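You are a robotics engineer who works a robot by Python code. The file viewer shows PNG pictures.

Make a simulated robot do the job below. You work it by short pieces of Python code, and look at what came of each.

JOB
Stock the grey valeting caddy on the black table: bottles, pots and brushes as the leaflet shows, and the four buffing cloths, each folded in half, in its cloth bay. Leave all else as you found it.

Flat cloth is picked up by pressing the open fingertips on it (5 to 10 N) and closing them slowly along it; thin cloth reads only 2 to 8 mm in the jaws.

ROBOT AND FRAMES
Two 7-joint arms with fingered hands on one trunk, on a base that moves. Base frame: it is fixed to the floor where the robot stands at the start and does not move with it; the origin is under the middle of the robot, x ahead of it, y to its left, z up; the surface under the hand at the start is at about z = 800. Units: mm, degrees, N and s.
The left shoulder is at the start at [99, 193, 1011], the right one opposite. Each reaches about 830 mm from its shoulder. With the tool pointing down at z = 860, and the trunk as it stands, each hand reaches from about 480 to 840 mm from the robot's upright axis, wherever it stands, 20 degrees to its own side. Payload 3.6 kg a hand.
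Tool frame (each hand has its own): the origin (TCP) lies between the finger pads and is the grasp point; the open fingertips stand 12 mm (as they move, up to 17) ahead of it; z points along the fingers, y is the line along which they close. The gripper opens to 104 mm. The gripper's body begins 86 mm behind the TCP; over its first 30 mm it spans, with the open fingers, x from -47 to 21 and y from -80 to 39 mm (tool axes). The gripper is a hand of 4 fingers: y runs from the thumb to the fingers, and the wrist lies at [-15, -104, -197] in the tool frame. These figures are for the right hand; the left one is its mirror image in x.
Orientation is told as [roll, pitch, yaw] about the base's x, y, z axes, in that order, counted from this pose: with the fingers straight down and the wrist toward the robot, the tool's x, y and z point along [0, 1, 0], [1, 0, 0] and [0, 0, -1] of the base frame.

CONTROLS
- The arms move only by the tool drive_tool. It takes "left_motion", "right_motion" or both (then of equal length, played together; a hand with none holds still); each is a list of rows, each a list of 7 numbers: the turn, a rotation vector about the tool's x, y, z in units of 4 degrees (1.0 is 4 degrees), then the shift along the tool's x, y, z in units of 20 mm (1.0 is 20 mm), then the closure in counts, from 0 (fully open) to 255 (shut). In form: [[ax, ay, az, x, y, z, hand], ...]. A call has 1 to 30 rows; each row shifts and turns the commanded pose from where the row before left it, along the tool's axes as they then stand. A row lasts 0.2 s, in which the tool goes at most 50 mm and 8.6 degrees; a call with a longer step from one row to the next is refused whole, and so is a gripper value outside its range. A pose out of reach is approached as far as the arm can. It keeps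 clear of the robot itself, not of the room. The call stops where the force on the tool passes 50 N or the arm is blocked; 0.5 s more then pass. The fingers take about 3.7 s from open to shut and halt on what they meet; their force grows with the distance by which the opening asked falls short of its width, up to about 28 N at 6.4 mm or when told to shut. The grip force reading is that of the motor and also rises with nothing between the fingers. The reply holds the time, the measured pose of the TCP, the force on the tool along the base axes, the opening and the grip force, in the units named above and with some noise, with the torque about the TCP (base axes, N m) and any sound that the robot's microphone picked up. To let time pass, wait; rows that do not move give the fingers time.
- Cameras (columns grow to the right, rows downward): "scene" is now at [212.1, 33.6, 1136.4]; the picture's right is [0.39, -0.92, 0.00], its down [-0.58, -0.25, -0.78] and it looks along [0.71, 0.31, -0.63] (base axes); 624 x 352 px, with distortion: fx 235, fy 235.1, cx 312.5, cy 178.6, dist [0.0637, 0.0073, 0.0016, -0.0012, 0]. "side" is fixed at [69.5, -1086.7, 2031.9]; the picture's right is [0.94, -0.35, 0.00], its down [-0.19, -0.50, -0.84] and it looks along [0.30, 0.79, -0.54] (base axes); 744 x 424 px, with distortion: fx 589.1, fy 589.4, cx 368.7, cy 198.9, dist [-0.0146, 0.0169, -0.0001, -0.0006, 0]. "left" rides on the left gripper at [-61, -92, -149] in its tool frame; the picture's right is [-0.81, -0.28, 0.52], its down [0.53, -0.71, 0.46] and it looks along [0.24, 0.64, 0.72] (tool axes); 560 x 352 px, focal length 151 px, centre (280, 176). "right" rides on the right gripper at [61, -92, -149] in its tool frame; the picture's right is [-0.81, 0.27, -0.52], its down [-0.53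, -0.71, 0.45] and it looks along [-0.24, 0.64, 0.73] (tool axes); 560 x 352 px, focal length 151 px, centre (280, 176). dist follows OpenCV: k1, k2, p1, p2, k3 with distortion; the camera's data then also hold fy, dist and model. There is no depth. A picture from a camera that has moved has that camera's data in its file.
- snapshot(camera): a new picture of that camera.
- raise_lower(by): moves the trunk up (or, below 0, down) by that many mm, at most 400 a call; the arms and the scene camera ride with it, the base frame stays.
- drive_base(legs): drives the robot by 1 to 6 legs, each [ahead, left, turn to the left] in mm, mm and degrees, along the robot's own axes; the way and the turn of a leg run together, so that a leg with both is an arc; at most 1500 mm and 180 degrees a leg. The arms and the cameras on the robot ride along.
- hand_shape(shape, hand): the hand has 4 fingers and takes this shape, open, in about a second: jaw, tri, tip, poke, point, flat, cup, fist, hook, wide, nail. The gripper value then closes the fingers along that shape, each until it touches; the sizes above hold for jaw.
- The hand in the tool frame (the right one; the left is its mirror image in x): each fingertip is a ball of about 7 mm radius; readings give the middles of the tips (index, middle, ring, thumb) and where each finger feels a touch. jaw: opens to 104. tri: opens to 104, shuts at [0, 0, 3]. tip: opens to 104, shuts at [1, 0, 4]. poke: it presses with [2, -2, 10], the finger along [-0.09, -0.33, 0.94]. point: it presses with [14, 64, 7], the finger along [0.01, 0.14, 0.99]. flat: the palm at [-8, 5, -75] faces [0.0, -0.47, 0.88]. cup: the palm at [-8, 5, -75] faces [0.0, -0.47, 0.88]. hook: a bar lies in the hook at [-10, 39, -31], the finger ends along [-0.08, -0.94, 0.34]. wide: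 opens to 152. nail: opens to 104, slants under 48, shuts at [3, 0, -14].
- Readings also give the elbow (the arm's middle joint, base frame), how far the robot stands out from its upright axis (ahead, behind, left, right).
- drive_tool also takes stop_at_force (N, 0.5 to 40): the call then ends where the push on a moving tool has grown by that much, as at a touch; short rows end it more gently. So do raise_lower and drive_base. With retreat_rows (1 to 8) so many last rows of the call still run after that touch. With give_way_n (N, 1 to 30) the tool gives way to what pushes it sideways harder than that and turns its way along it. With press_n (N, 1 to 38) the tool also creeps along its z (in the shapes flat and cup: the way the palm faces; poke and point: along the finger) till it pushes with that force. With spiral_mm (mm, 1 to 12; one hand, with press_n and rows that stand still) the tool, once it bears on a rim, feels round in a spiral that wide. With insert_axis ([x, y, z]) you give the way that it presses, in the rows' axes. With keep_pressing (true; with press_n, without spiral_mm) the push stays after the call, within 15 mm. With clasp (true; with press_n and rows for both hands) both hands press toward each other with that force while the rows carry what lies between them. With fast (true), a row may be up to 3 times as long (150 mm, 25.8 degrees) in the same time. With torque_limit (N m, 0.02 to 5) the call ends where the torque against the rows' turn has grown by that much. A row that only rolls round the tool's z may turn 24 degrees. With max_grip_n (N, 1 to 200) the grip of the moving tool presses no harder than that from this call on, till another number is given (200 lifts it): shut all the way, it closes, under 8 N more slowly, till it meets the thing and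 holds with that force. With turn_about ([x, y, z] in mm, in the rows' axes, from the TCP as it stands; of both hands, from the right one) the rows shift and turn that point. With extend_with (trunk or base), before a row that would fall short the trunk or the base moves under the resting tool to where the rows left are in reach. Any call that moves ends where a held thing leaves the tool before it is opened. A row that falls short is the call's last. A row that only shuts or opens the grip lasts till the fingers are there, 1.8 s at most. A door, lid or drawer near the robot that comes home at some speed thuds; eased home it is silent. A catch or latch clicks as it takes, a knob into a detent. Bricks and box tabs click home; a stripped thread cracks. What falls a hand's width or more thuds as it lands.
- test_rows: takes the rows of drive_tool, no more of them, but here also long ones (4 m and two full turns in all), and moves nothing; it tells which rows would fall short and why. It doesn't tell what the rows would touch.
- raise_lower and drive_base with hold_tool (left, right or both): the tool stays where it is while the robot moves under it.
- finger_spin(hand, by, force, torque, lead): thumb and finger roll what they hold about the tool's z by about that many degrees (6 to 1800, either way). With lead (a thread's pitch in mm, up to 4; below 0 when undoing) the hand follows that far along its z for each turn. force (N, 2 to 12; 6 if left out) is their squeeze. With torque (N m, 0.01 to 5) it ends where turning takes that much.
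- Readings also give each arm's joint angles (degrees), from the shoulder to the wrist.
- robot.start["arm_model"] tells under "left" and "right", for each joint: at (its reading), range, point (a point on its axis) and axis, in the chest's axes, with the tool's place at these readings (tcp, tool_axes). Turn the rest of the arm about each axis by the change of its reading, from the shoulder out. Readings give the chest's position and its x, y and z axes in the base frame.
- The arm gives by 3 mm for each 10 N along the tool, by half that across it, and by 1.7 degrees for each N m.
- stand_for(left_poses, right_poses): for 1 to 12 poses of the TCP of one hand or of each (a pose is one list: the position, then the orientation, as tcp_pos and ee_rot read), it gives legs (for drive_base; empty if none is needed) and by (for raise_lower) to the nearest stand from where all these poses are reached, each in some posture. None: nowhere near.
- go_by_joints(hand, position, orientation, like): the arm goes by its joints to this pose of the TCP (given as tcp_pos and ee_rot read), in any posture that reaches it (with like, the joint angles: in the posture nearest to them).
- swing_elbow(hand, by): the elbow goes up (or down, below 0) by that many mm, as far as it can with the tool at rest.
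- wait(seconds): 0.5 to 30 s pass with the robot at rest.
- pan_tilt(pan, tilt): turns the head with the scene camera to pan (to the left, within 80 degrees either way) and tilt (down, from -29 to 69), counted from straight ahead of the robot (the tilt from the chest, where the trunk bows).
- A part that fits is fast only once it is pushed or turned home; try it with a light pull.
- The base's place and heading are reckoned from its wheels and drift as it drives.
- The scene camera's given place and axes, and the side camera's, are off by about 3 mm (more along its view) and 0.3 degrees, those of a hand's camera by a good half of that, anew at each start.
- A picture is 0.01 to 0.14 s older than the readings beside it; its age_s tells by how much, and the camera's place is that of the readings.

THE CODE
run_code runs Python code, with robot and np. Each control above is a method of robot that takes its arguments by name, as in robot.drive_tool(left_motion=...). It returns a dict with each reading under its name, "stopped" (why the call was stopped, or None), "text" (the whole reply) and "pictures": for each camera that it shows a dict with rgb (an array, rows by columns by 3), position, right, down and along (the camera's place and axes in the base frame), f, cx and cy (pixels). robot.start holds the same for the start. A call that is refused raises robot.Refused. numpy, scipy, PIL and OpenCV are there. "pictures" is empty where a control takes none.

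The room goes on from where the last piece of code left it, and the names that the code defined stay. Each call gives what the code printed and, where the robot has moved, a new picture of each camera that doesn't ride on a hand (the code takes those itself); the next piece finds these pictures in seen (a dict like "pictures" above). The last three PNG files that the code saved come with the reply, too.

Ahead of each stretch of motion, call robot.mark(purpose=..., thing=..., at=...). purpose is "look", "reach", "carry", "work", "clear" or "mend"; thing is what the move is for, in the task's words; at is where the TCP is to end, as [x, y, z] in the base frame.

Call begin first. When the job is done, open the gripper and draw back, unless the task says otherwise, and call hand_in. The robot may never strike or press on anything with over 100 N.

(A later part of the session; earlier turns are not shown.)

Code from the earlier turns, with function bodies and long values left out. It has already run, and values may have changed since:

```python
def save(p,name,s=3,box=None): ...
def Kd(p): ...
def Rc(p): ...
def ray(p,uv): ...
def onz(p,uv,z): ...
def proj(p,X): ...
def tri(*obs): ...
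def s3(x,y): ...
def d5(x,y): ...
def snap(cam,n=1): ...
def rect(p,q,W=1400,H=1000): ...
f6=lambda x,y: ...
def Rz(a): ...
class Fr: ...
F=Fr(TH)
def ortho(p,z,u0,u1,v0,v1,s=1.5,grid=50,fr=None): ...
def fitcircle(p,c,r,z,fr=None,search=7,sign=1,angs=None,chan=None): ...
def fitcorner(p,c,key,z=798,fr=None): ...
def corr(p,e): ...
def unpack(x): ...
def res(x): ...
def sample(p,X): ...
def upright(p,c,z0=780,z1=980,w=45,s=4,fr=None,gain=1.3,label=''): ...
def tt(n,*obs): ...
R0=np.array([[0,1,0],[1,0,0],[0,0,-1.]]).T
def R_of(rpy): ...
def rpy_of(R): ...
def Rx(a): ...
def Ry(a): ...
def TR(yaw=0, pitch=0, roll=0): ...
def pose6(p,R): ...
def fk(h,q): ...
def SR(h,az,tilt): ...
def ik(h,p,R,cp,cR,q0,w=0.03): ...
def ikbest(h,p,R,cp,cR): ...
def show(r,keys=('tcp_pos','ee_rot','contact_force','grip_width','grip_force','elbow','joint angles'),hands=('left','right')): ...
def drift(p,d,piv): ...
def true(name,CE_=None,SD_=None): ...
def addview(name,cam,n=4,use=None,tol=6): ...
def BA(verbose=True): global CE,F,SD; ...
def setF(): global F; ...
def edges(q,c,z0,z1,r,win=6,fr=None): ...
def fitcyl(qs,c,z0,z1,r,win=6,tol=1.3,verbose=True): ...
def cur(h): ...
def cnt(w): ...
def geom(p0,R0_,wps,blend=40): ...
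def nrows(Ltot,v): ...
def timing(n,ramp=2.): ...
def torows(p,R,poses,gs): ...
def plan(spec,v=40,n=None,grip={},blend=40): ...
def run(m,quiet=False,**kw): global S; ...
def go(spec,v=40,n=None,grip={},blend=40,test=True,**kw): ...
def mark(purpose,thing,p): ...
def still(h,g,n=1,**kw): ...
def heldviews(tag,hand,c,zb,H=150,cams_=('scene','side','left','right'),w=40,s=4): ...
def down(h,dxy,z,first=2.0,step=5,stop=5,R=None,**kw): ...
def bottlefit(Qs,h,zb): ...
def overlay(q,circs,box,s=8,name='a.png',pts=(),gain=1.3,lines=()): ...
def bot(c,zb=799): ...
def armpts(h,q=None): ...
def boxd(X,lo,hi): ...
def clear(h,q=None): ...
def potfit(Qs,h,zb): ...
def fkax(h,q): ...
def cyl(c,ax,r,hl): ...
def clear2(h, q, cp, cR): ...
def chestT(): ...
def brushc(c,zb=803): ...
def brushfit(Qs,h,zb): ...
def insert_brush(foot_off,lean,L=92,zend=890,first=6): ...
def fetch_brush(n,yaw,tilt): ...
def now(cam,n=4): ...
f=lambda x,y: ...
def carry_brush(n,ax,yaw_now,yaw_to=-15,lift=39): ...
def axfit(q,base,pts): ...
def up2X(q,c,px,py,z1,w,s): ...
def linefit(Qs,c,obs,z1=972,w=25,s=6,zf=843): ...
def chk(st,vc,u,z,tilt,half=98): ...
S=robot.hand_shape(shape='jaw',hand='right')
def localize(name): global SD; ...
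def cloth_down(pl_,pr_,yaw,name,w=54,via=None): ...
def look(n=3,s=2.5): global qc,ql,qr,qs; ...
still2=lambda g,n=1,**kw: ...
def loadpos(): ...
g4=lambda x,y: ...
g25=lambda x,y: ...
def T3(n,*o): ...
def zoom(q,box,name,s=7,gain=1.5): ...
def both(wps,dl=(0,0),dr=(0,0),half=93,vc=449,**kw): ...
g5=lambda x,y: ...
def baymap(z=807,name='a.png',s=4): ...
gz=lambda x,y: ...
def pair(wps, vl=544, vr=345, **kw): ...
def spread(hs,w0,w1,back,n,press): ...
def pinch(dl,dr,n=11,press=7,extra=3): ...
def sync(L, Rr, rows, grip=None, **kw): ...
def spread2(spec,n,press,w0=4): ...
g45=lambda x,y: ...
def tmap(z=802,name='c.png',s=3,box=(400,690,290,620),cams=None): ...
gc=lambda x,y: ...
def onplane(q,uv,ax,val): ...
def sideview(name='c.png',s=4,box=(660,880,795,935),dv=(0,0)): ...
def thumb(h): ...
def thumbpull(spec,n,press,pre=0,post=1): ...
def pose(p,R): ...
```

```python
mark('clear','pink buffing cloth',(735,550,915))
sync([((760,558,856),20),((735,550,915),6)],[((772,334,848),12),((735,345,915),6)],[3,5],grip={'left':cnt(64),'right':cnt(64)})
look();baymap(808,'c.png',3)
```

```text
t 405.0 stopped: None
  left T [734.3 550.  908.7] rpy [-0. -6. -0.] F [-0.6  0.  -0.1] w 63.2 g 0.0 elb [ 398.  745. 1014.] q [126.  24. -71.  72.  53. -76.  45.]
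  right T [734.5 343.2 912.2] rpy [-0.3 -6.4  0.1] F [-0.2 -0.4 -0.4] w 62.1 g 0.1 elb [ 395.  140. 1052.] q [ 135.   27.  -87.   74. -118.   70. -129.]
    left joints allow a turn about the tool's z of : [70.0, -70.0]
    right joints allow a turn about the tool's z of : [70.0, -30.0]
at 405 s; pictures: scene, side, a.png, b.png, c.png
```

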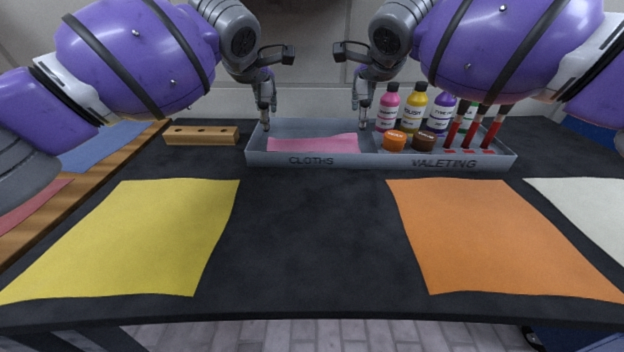

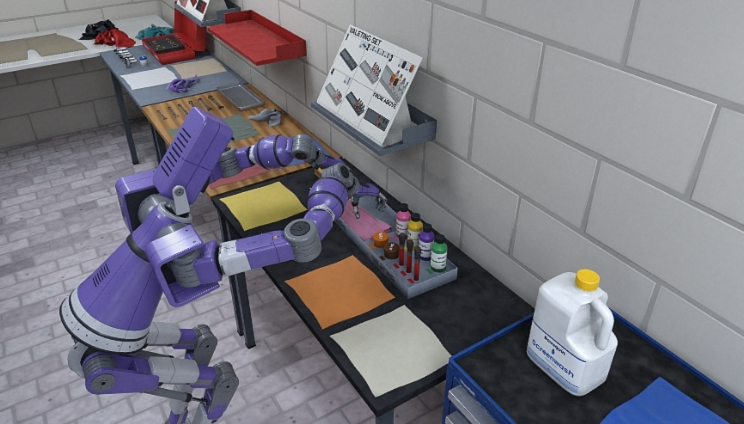

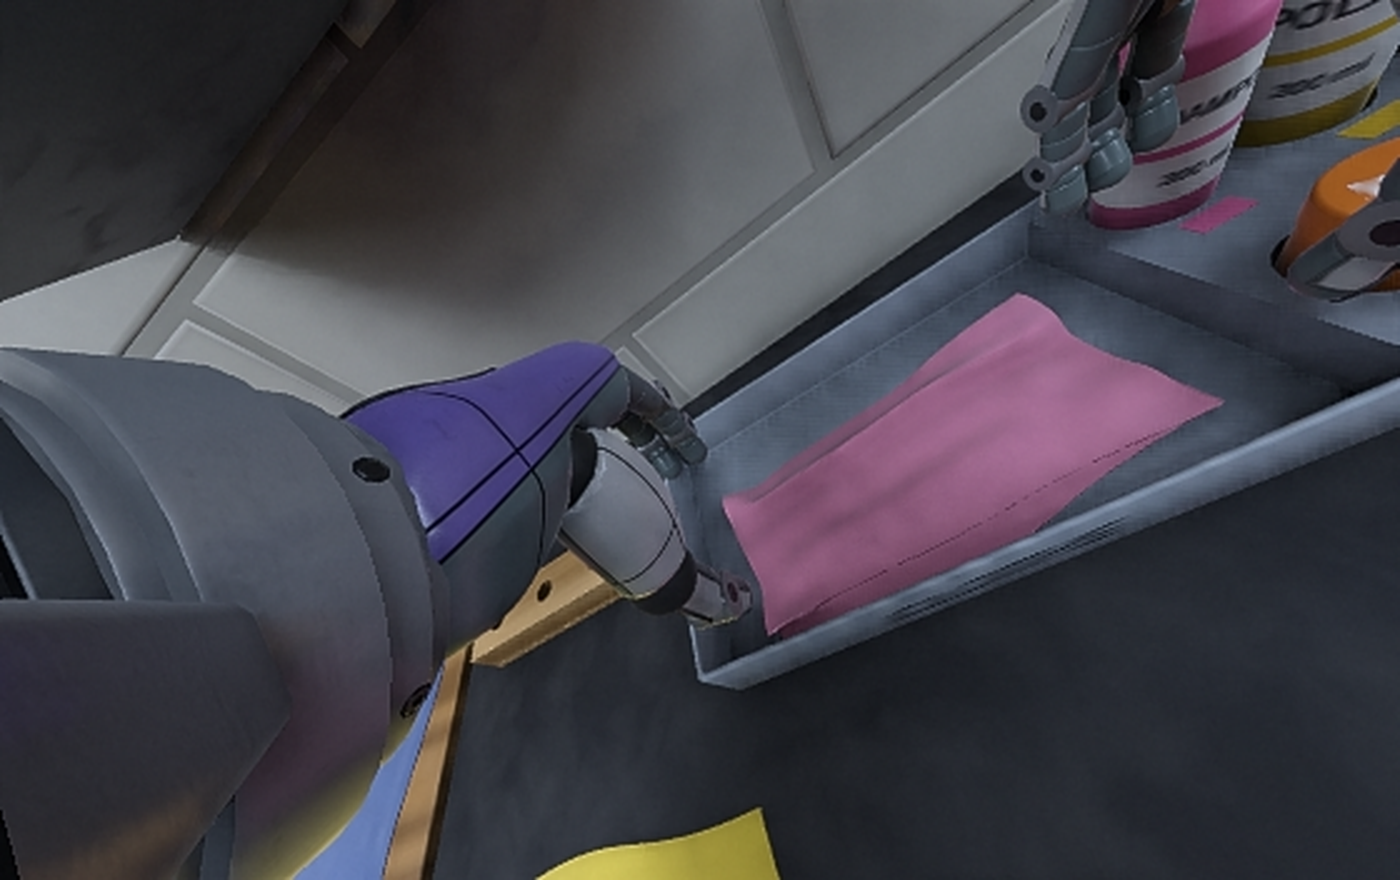

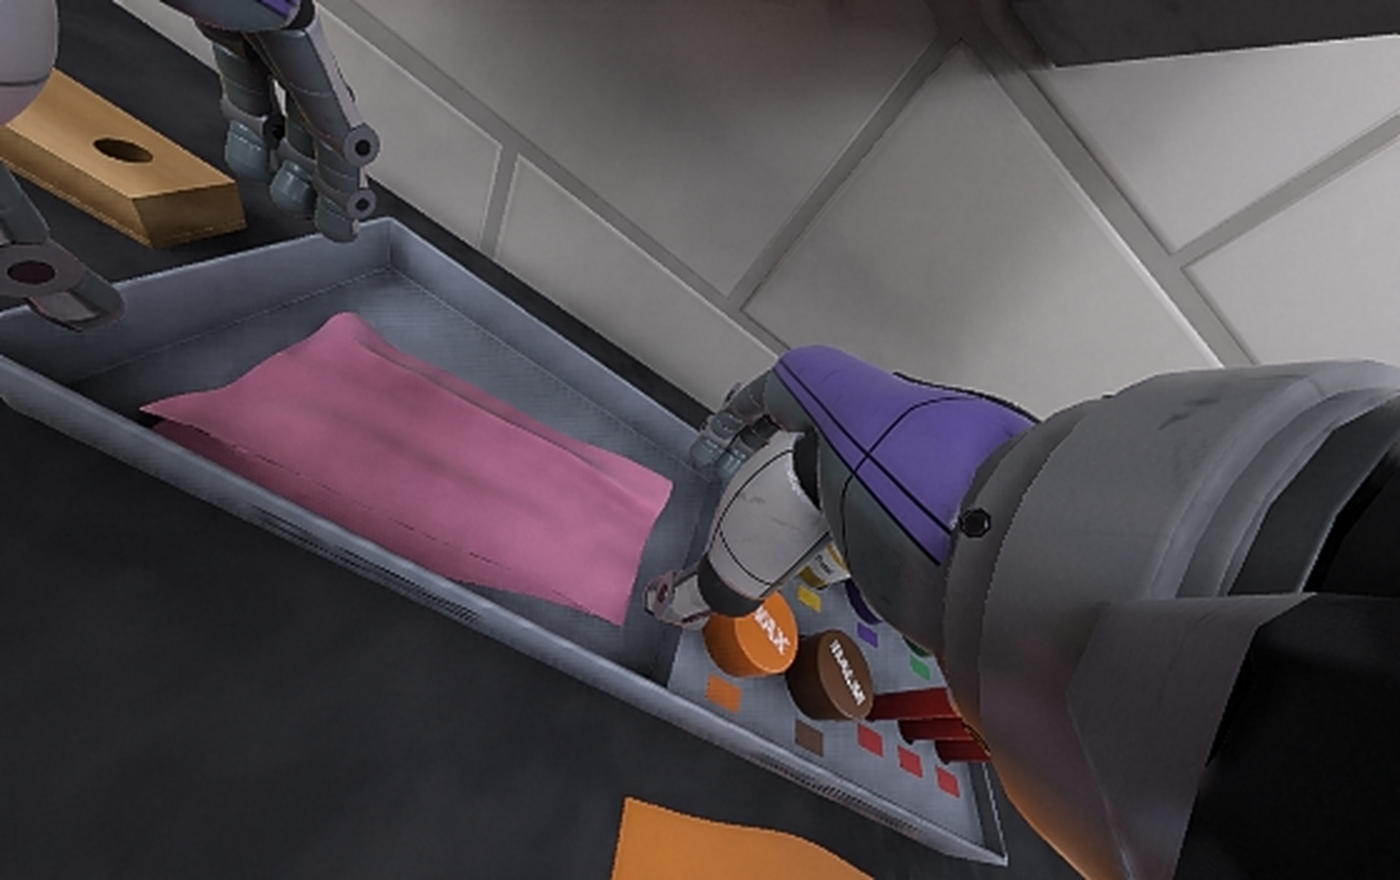

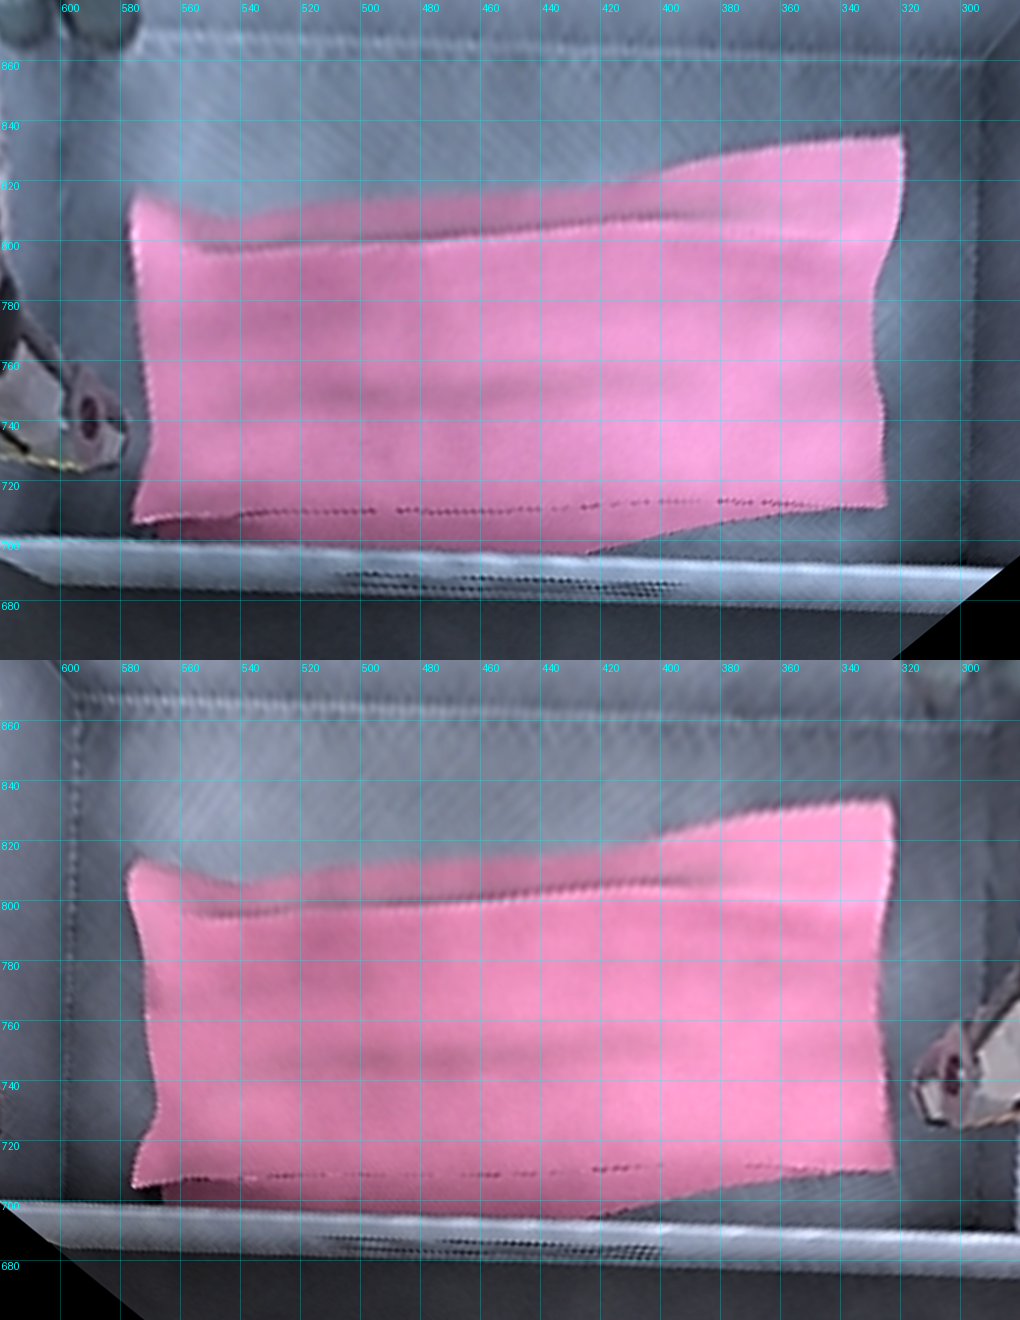

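```python
mark('reach','orange buffing cloth',(514,257,815))
sync([((620,535,925),2),((535,380,905),1),((514,257,860),1.3)],[((610,335,925),2),((535,183,905),1),((516,63,860),0.7)],[5,6,6],grip={'left':cnt(64),'right':cnt(64)})
look()
tmap(801,'c.png',2.2,box=(360,670,10,310))
for h in('left','right'):
    p,R=cur(h);print(h,[(p+R@np.array(t)).round(0).tolist() for t in S[h+'_fingertips']])
```

```text
t 408.8 stopped: None
  left T [514.  257.4 858.6] rpy [ 0.2 -1.1  0.2] F [-0.6 -0.2 -0.1] w 63.2 g 0.0 elb [ 404.  561. 1044.] q [133.  -9. -88.  86.  58. -95.  94.]
  right T [517.4  62.8 859.8] rpy [ 0.1 -0.7 -0. ] F [-0.2 -0.4  0.1] w 62.1 g 0.1 elb [ 143.  -58. 1017.] q [ 130.   89.  -84.  116. -105.   64. -149.]
    left joints allow a turn about the tool's z of : [140.0, -30.0]
    right joints allow a turn about the tool's z of : [330.0, -10.0]
left [[553.0, 252.0, 855.0], [553.0, 268.0, 855.0], [553.0, 286.0, 860.0], [474.0, 258.0, 855.0]]
right [[556.0, 69.0, 856.0], [557.0, 52.0, 856.0], [556.0, 36.0, 860.0], [477.0, 63.0, 856.0]]
at 409 s; pictures: scene, side, a.png, b.png, c.png
```

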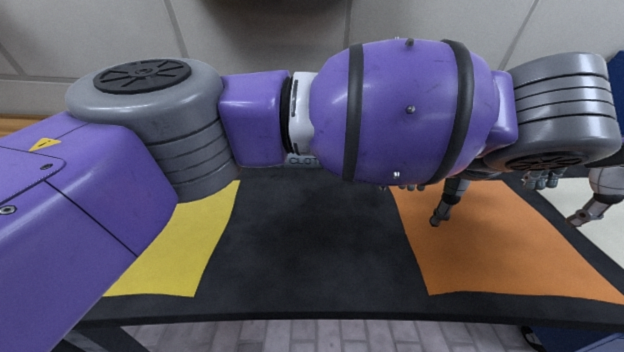

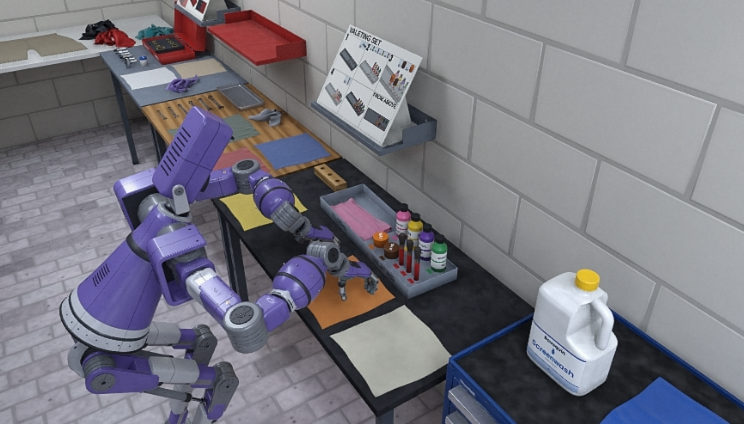

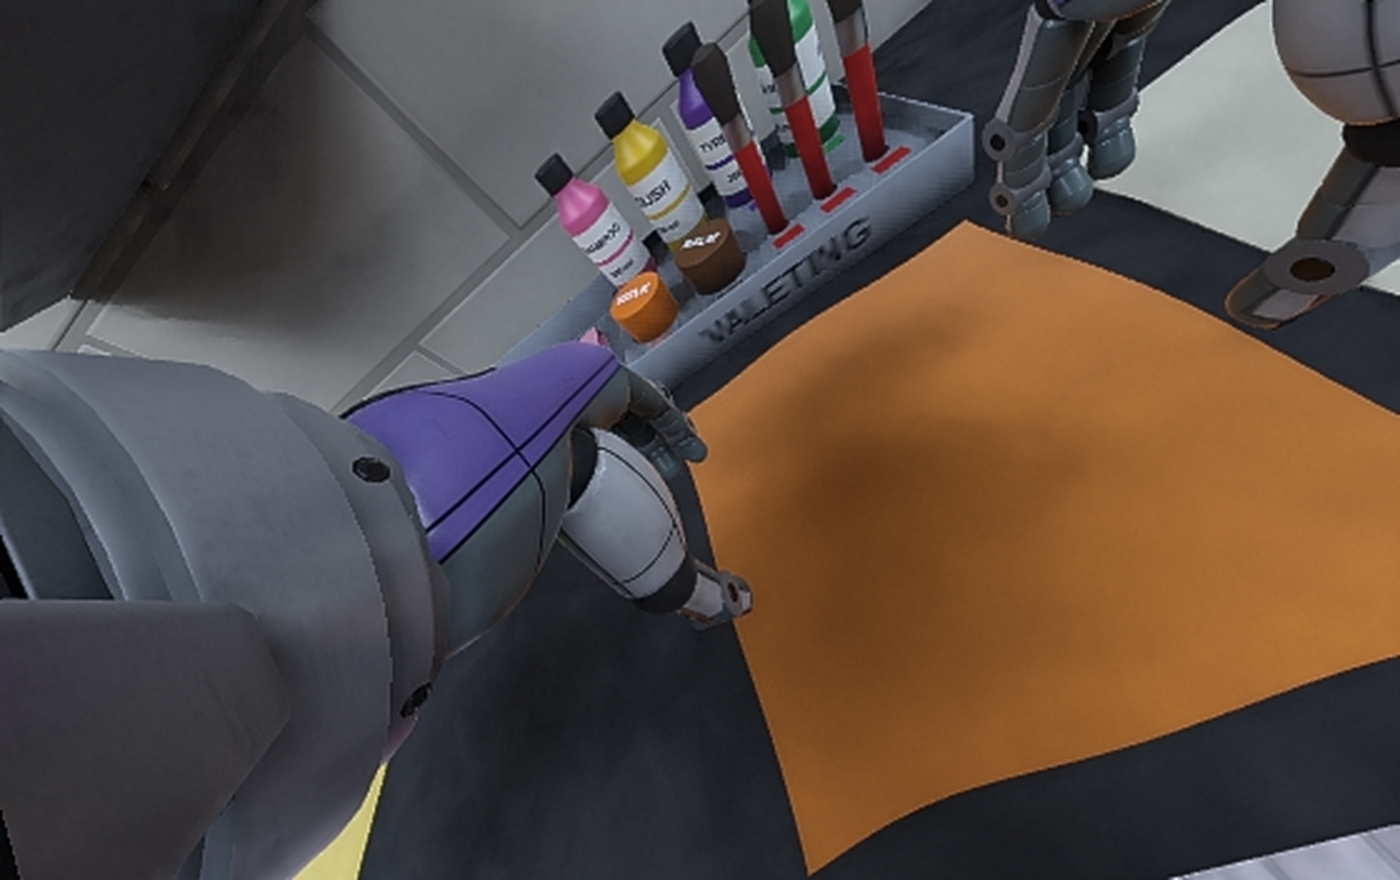

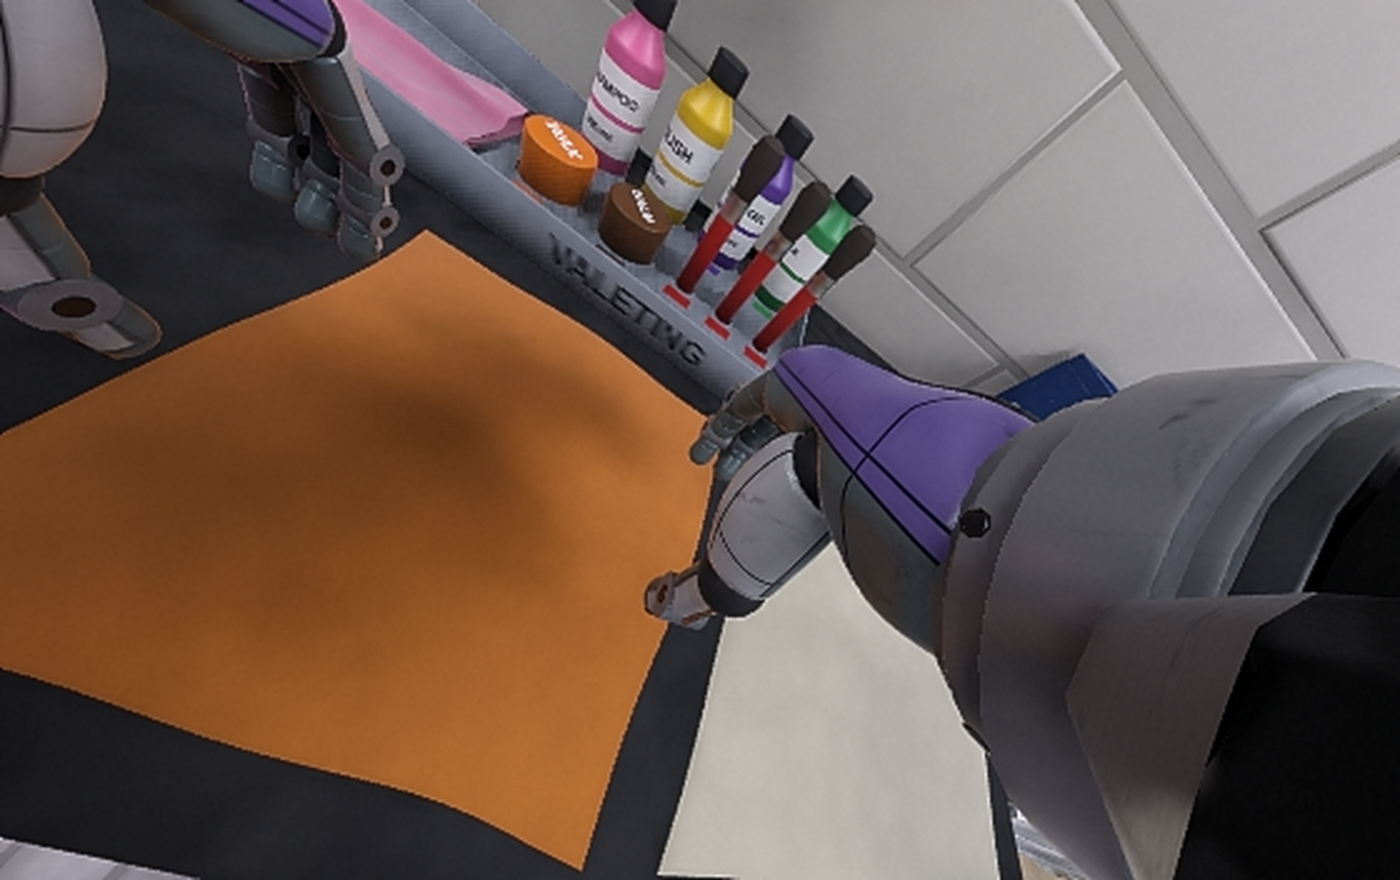

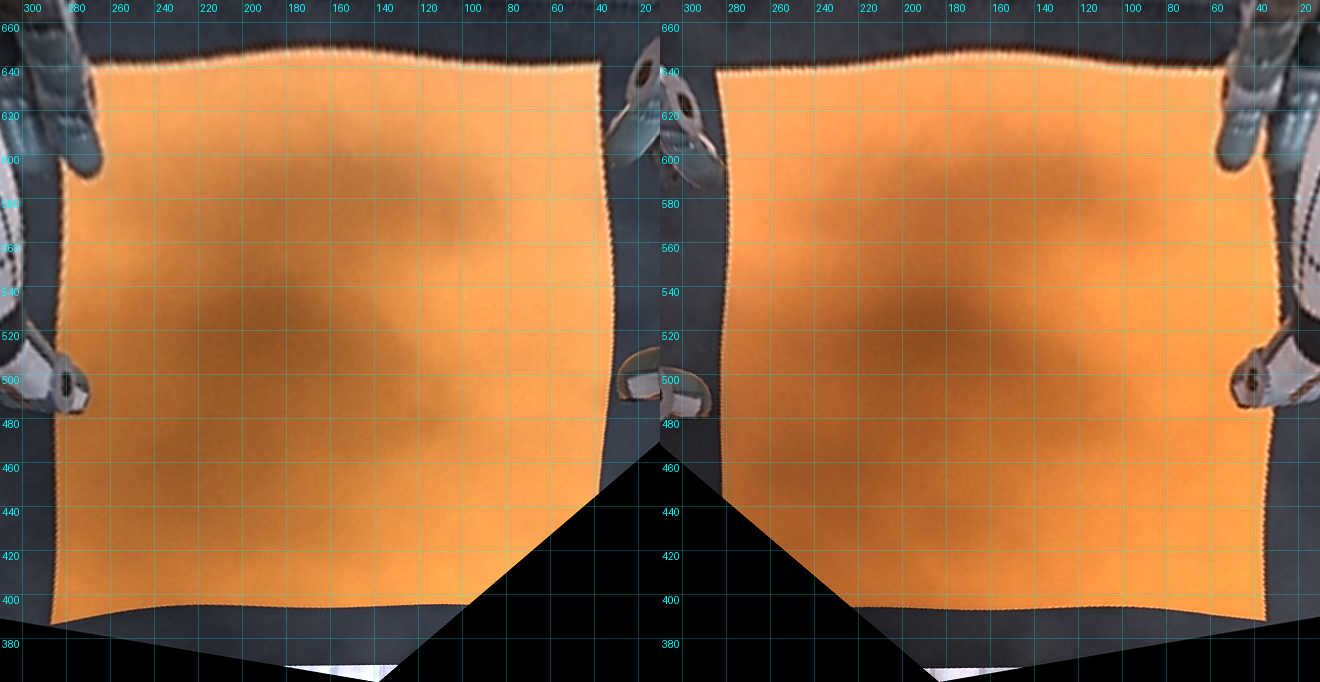

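```python
sync([((515.5,256,816),1.3)],[((515.5,60,816),0.7)],[5],max_grip_n=200)
still2(cnt(64),4,press_n=7)
loadpos()
```

```text
t 410.3 stopped: None
  left T [515.9 256.2 816.5] rpy [-0.3 -1.2 -0.3] F [-0.6 -0.1 -0.1] w 63.2 g 0.0 elb [ 406.  563. 1019.] q [128.  -9. -91.  87.  53. -92.  95.]
  right T [514.5  60.1 815.9] rpy [-0.  -0.3 -0. ] F [-0.3 -0.6 -0.4] w 62.1 g 0.0 elb [ 139.  -59. 1013.] q [ 124.   90.  -87.  116. -109.   57. -148.]
    left joints allow a turn about the tool's z of : [140.0, -30.0]
    right joints allow a turn about the tool's z of : [330.0, -10.0]
t 411.6 stopped: None
  left T [515.8 256.3 813.8] rpy [-0.1 -1.2 -0.2] F [-0.2 -0.8  6.2] w 62.9 g 0.0 elb [ 406.  561. 1016.] q [128.  -9. -92.  86.  53. -92.  95.]
  right T [514.6  60.1 811.7] rpy [-0.1 -0.4 -0.1] F [ 0.8 -0.5  8.8] w 63.5 g 0.0 elb [ 139.  -58. 1012.] q [ 124.   90.  -87.  116. -110.   56. -147.]
    left_mean force : [-0.2, -0.6, 4.86]
    right_mean force : [0.07, -0.44, 4.64]
    left joints allow a turn about the tool's z of : [140.0, -30.0]
    right joints allow a turn about the tool's z of : [330.0, -10.0]
left load at du -25 dv 7 [[-6.0, 38.7, 4.5], [10.4, 38.6, 4.3], [28.0, 38.9, -0.3], [0.9, -39.8, 3.1]] None
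right load at du -35 dv 0 [[6.1, 38.7, 4.6], [-10.8, 39.9, 4.1], [-27.2, 38.9, 0.5], [-0.2, -40.6, 3.0]] None
at 412 s; pictures: scene, side
```

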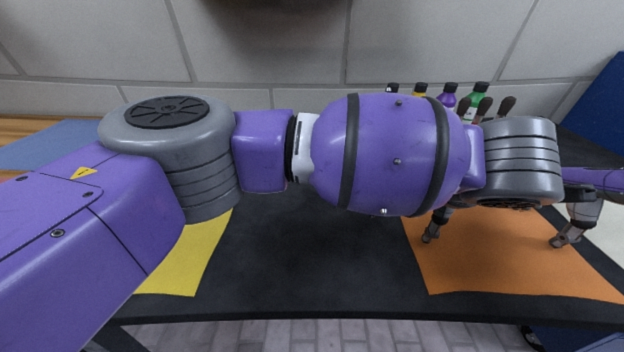

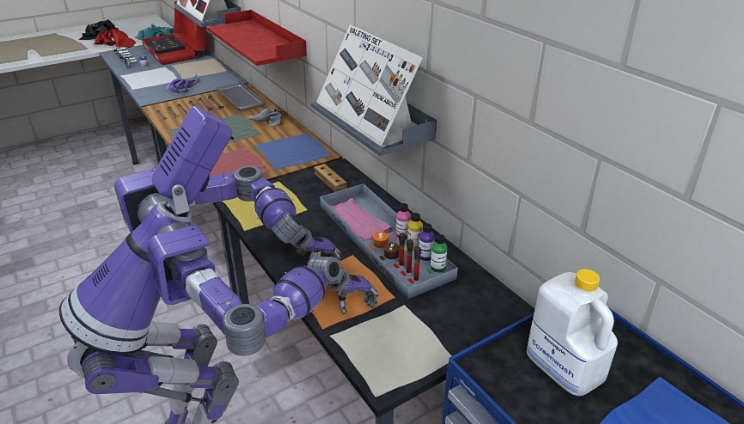

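```python
g=cnt(64)
run({'left_motion':[[0.2,0,0,0,0,0,g]]+[[0,0,0,0,0,0,g]]*2,'right_motion':[[0.27,0,0,0,0,0,g]]+[[0,0,0,0,0,0,g]]*2},press_n=7)
loadpos();print(S['left_wrist_torque'],S['right_wrist_torque'])
```

```text
t 412.7 stopped: None
  left T [515.9 256.2 813.3] rpy [-0.2 -0.7 -0.2] F [-0.  -0.6  6.5] w 63.2 g 0.1 elb [ 406.  562. 1016.] q [128.  -9. -91.  86.  53. -92.  95.]
  right T [516.   60.5 811.9] rpy [-0.3 -0.1 -0. ] F [ 1.9 -0.3  5.8] w 50.2 g 2.0 elb [ 141.  -58. 1012.] q [ 124.   89.  -87.  116. -110.   57. -147.]
    left_mean force : [0.12, -0.51, 6.26]
    right_mean force : [0.33, -0.77, 6.59]
    left joints allow a turn about the tool's z of : [140.0, -30.0]
    right joints allow a turn about the tool's z of : [330.0, -10.0]
left load at du -6 dv 9 [[-6.0, 38.7, 4.5], [10.5, 39.2, 2.6], [28.0, 38.9, -0.3], [0.9, -39.8, 3.1]] None
right load at du 38 dv -15 [[5.9, 29.4, 3.4], [-11.7, 35.8, 3.8], [-27.9, 29.2, 0.0], [0.5, -30.6, 2.8]] None
[0.05, 0.05, 0.04] [-0.04, -0.23, 0.05]
at 413 s; pictures: scene, side
```

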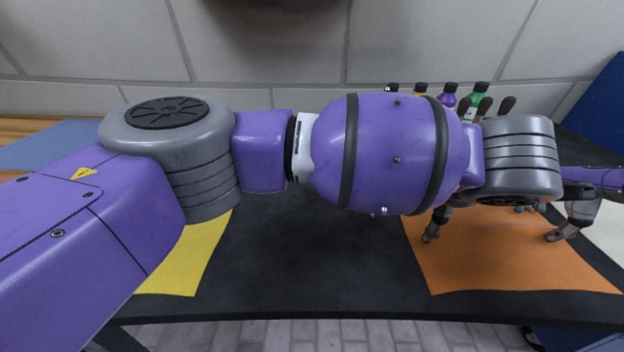

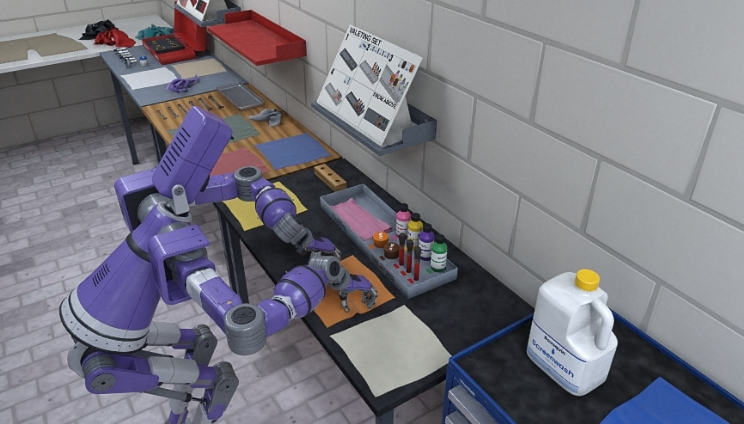

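```python
pinch(0,0,n=11,press=7,extra=3)
print(S['left_fingertips'],S['right_fingertips'])
look();tmap(801,'c.png',2.2,box=(360,670,10,310))
```

```text
t 415.6 stopped: stopped in row 5 (right hand): the held thing left the tool; the commanded pose is now the measured one
  left T [516.5 255.5 813.8] rpy [-0.4 -1.2 -0.2] F [-0.1  0.3  5.3] w 7.5 g 27.6 elb [ 406.  562. 1015.] q [128.  -9. -91.  86.  53. -92.  95.]
  right T [516.5  58.9 812.7] rpy [-0.2 -0.2 -0.3] F [ 0.4 -0.5  2.7] w 0.0 g 0.1 elb [ 141.  -58. 1012.] q [ 123.   89.  -87.  115. -110.   57. -147.]
    left_mean force : [0.62, -1.02, 3.8]
    right_mean force : [2.32, -2.98, 8.48]
    left joints allow a turn about the tool's z of : [140.0, -30.0]
    right joints allow a turn about the tool's z of : [330.0, -10.0]
    stopped in row 5 (right hand) : the held thing left the tool; the commanded pose is now the measured one
[[-6.6, 4.9, 3.7], [11.4, 8.5, 1.3], [27.3, 5.0, 0.4], [-0.2, -6.4, 0.5]] [[6.1, 9.5, 5.1], [-10.5, 1.4, 4.2], [-27.1, 4.3, 0.6], [-0.3, 1.6, 0.9]]
at 416 s; pictures: scene, side, a.png, b.png, c.png
```

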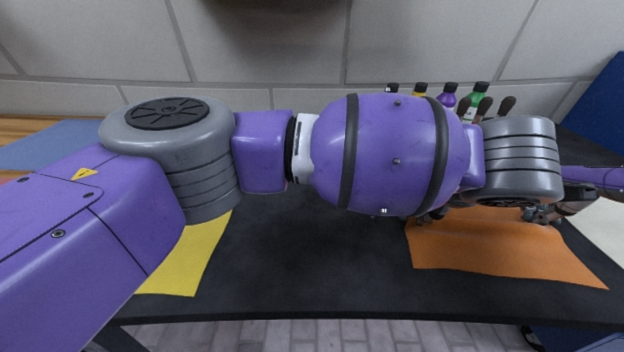

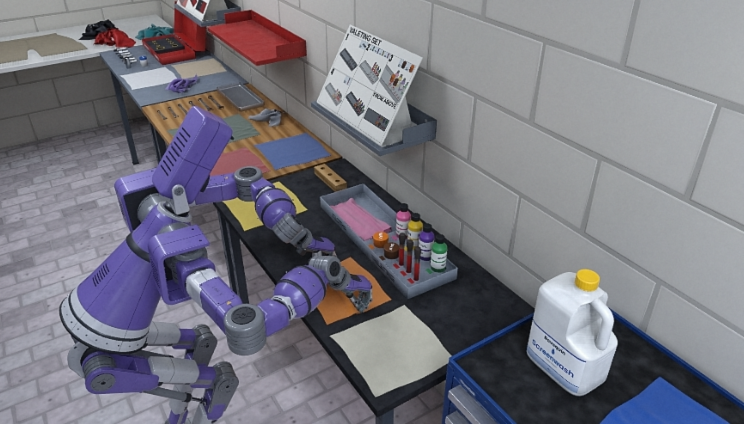

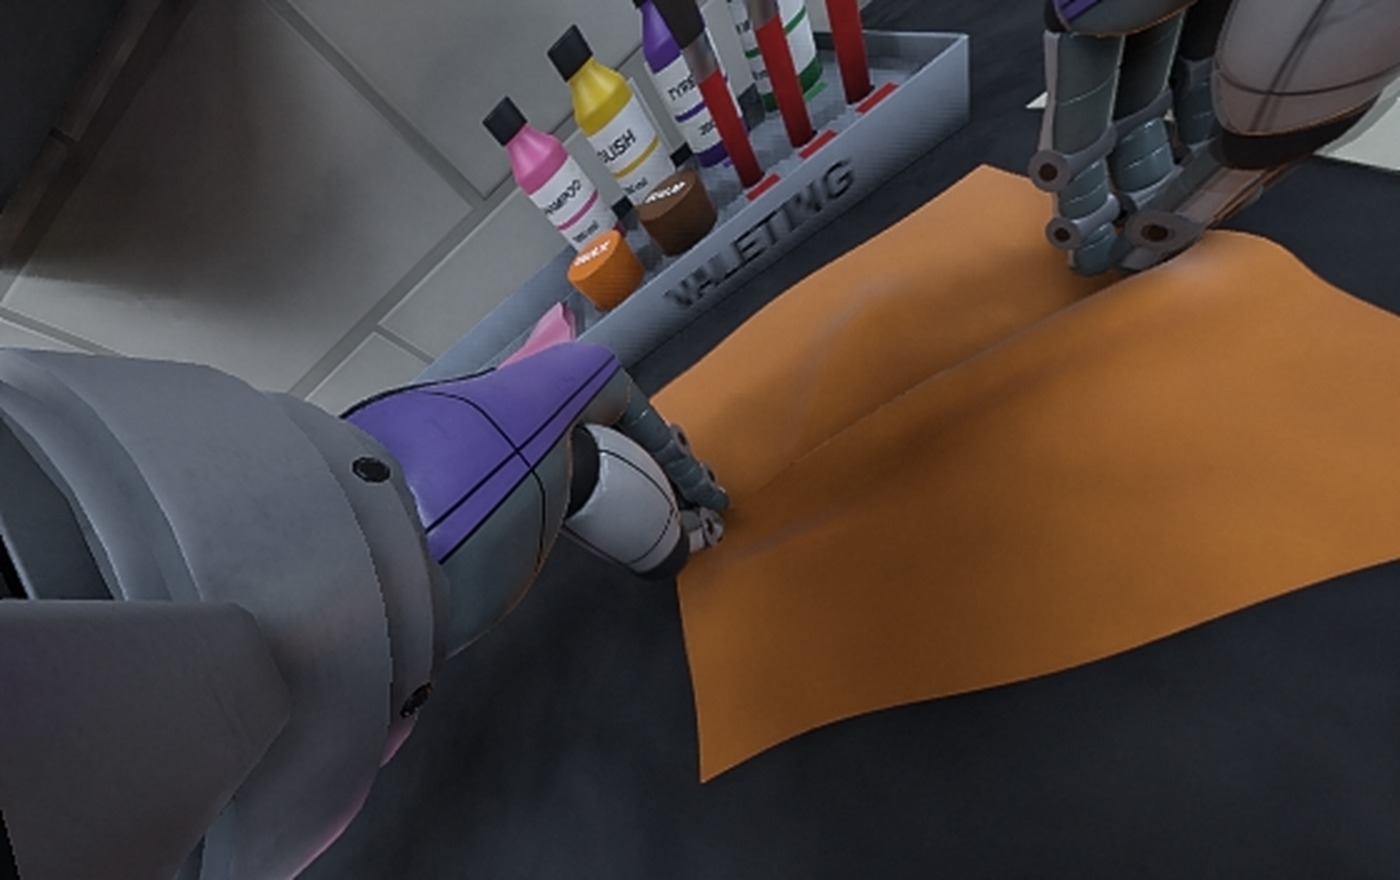

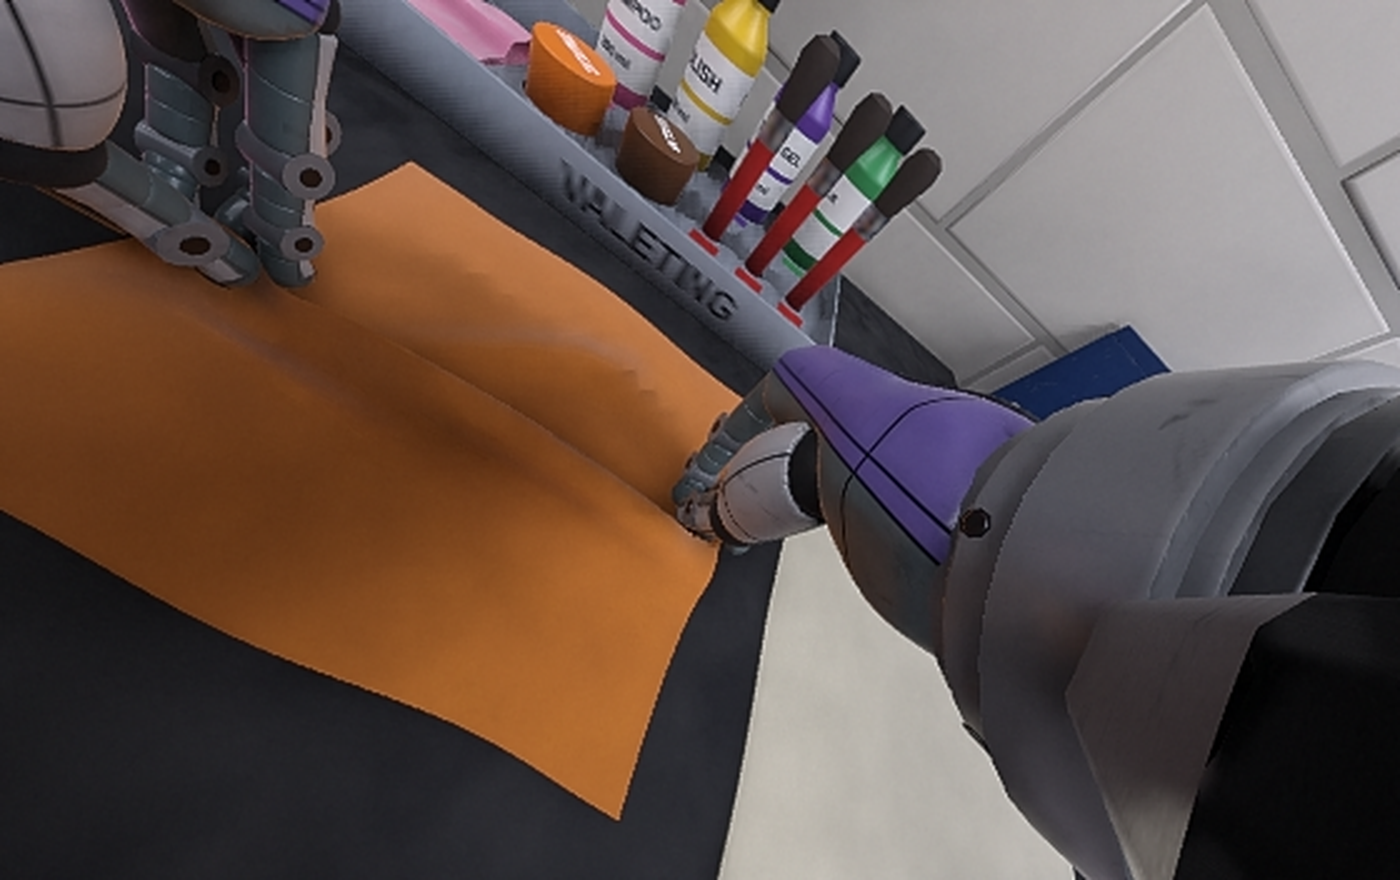

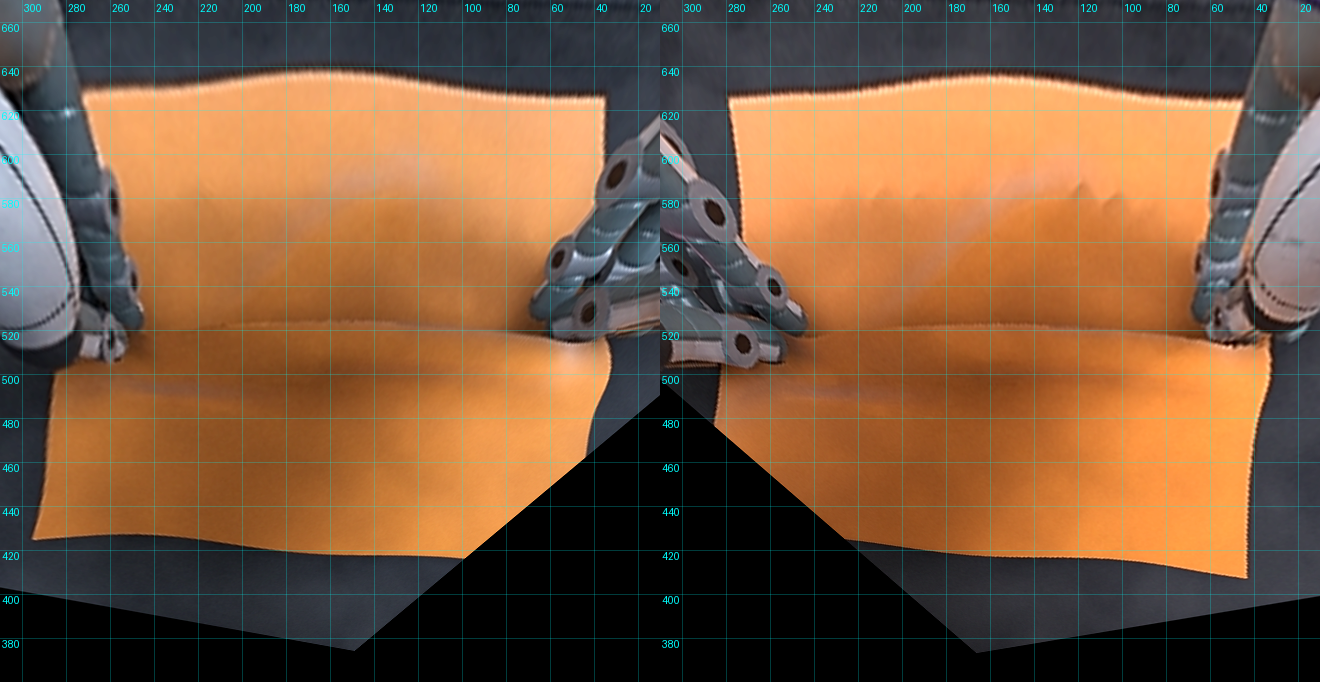

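```python
ql=now('left',8);qr=now('right',8)
zoom(ql,(390,40,560,170),'a.png',8,1.9)
zoom(qr,(0,40,180,170),'b.png',8,1.9)
sideview(box=(440,600,790,870),s=7)
```

```text
at 416 s; pictures: a.png, b.png, c.png
```

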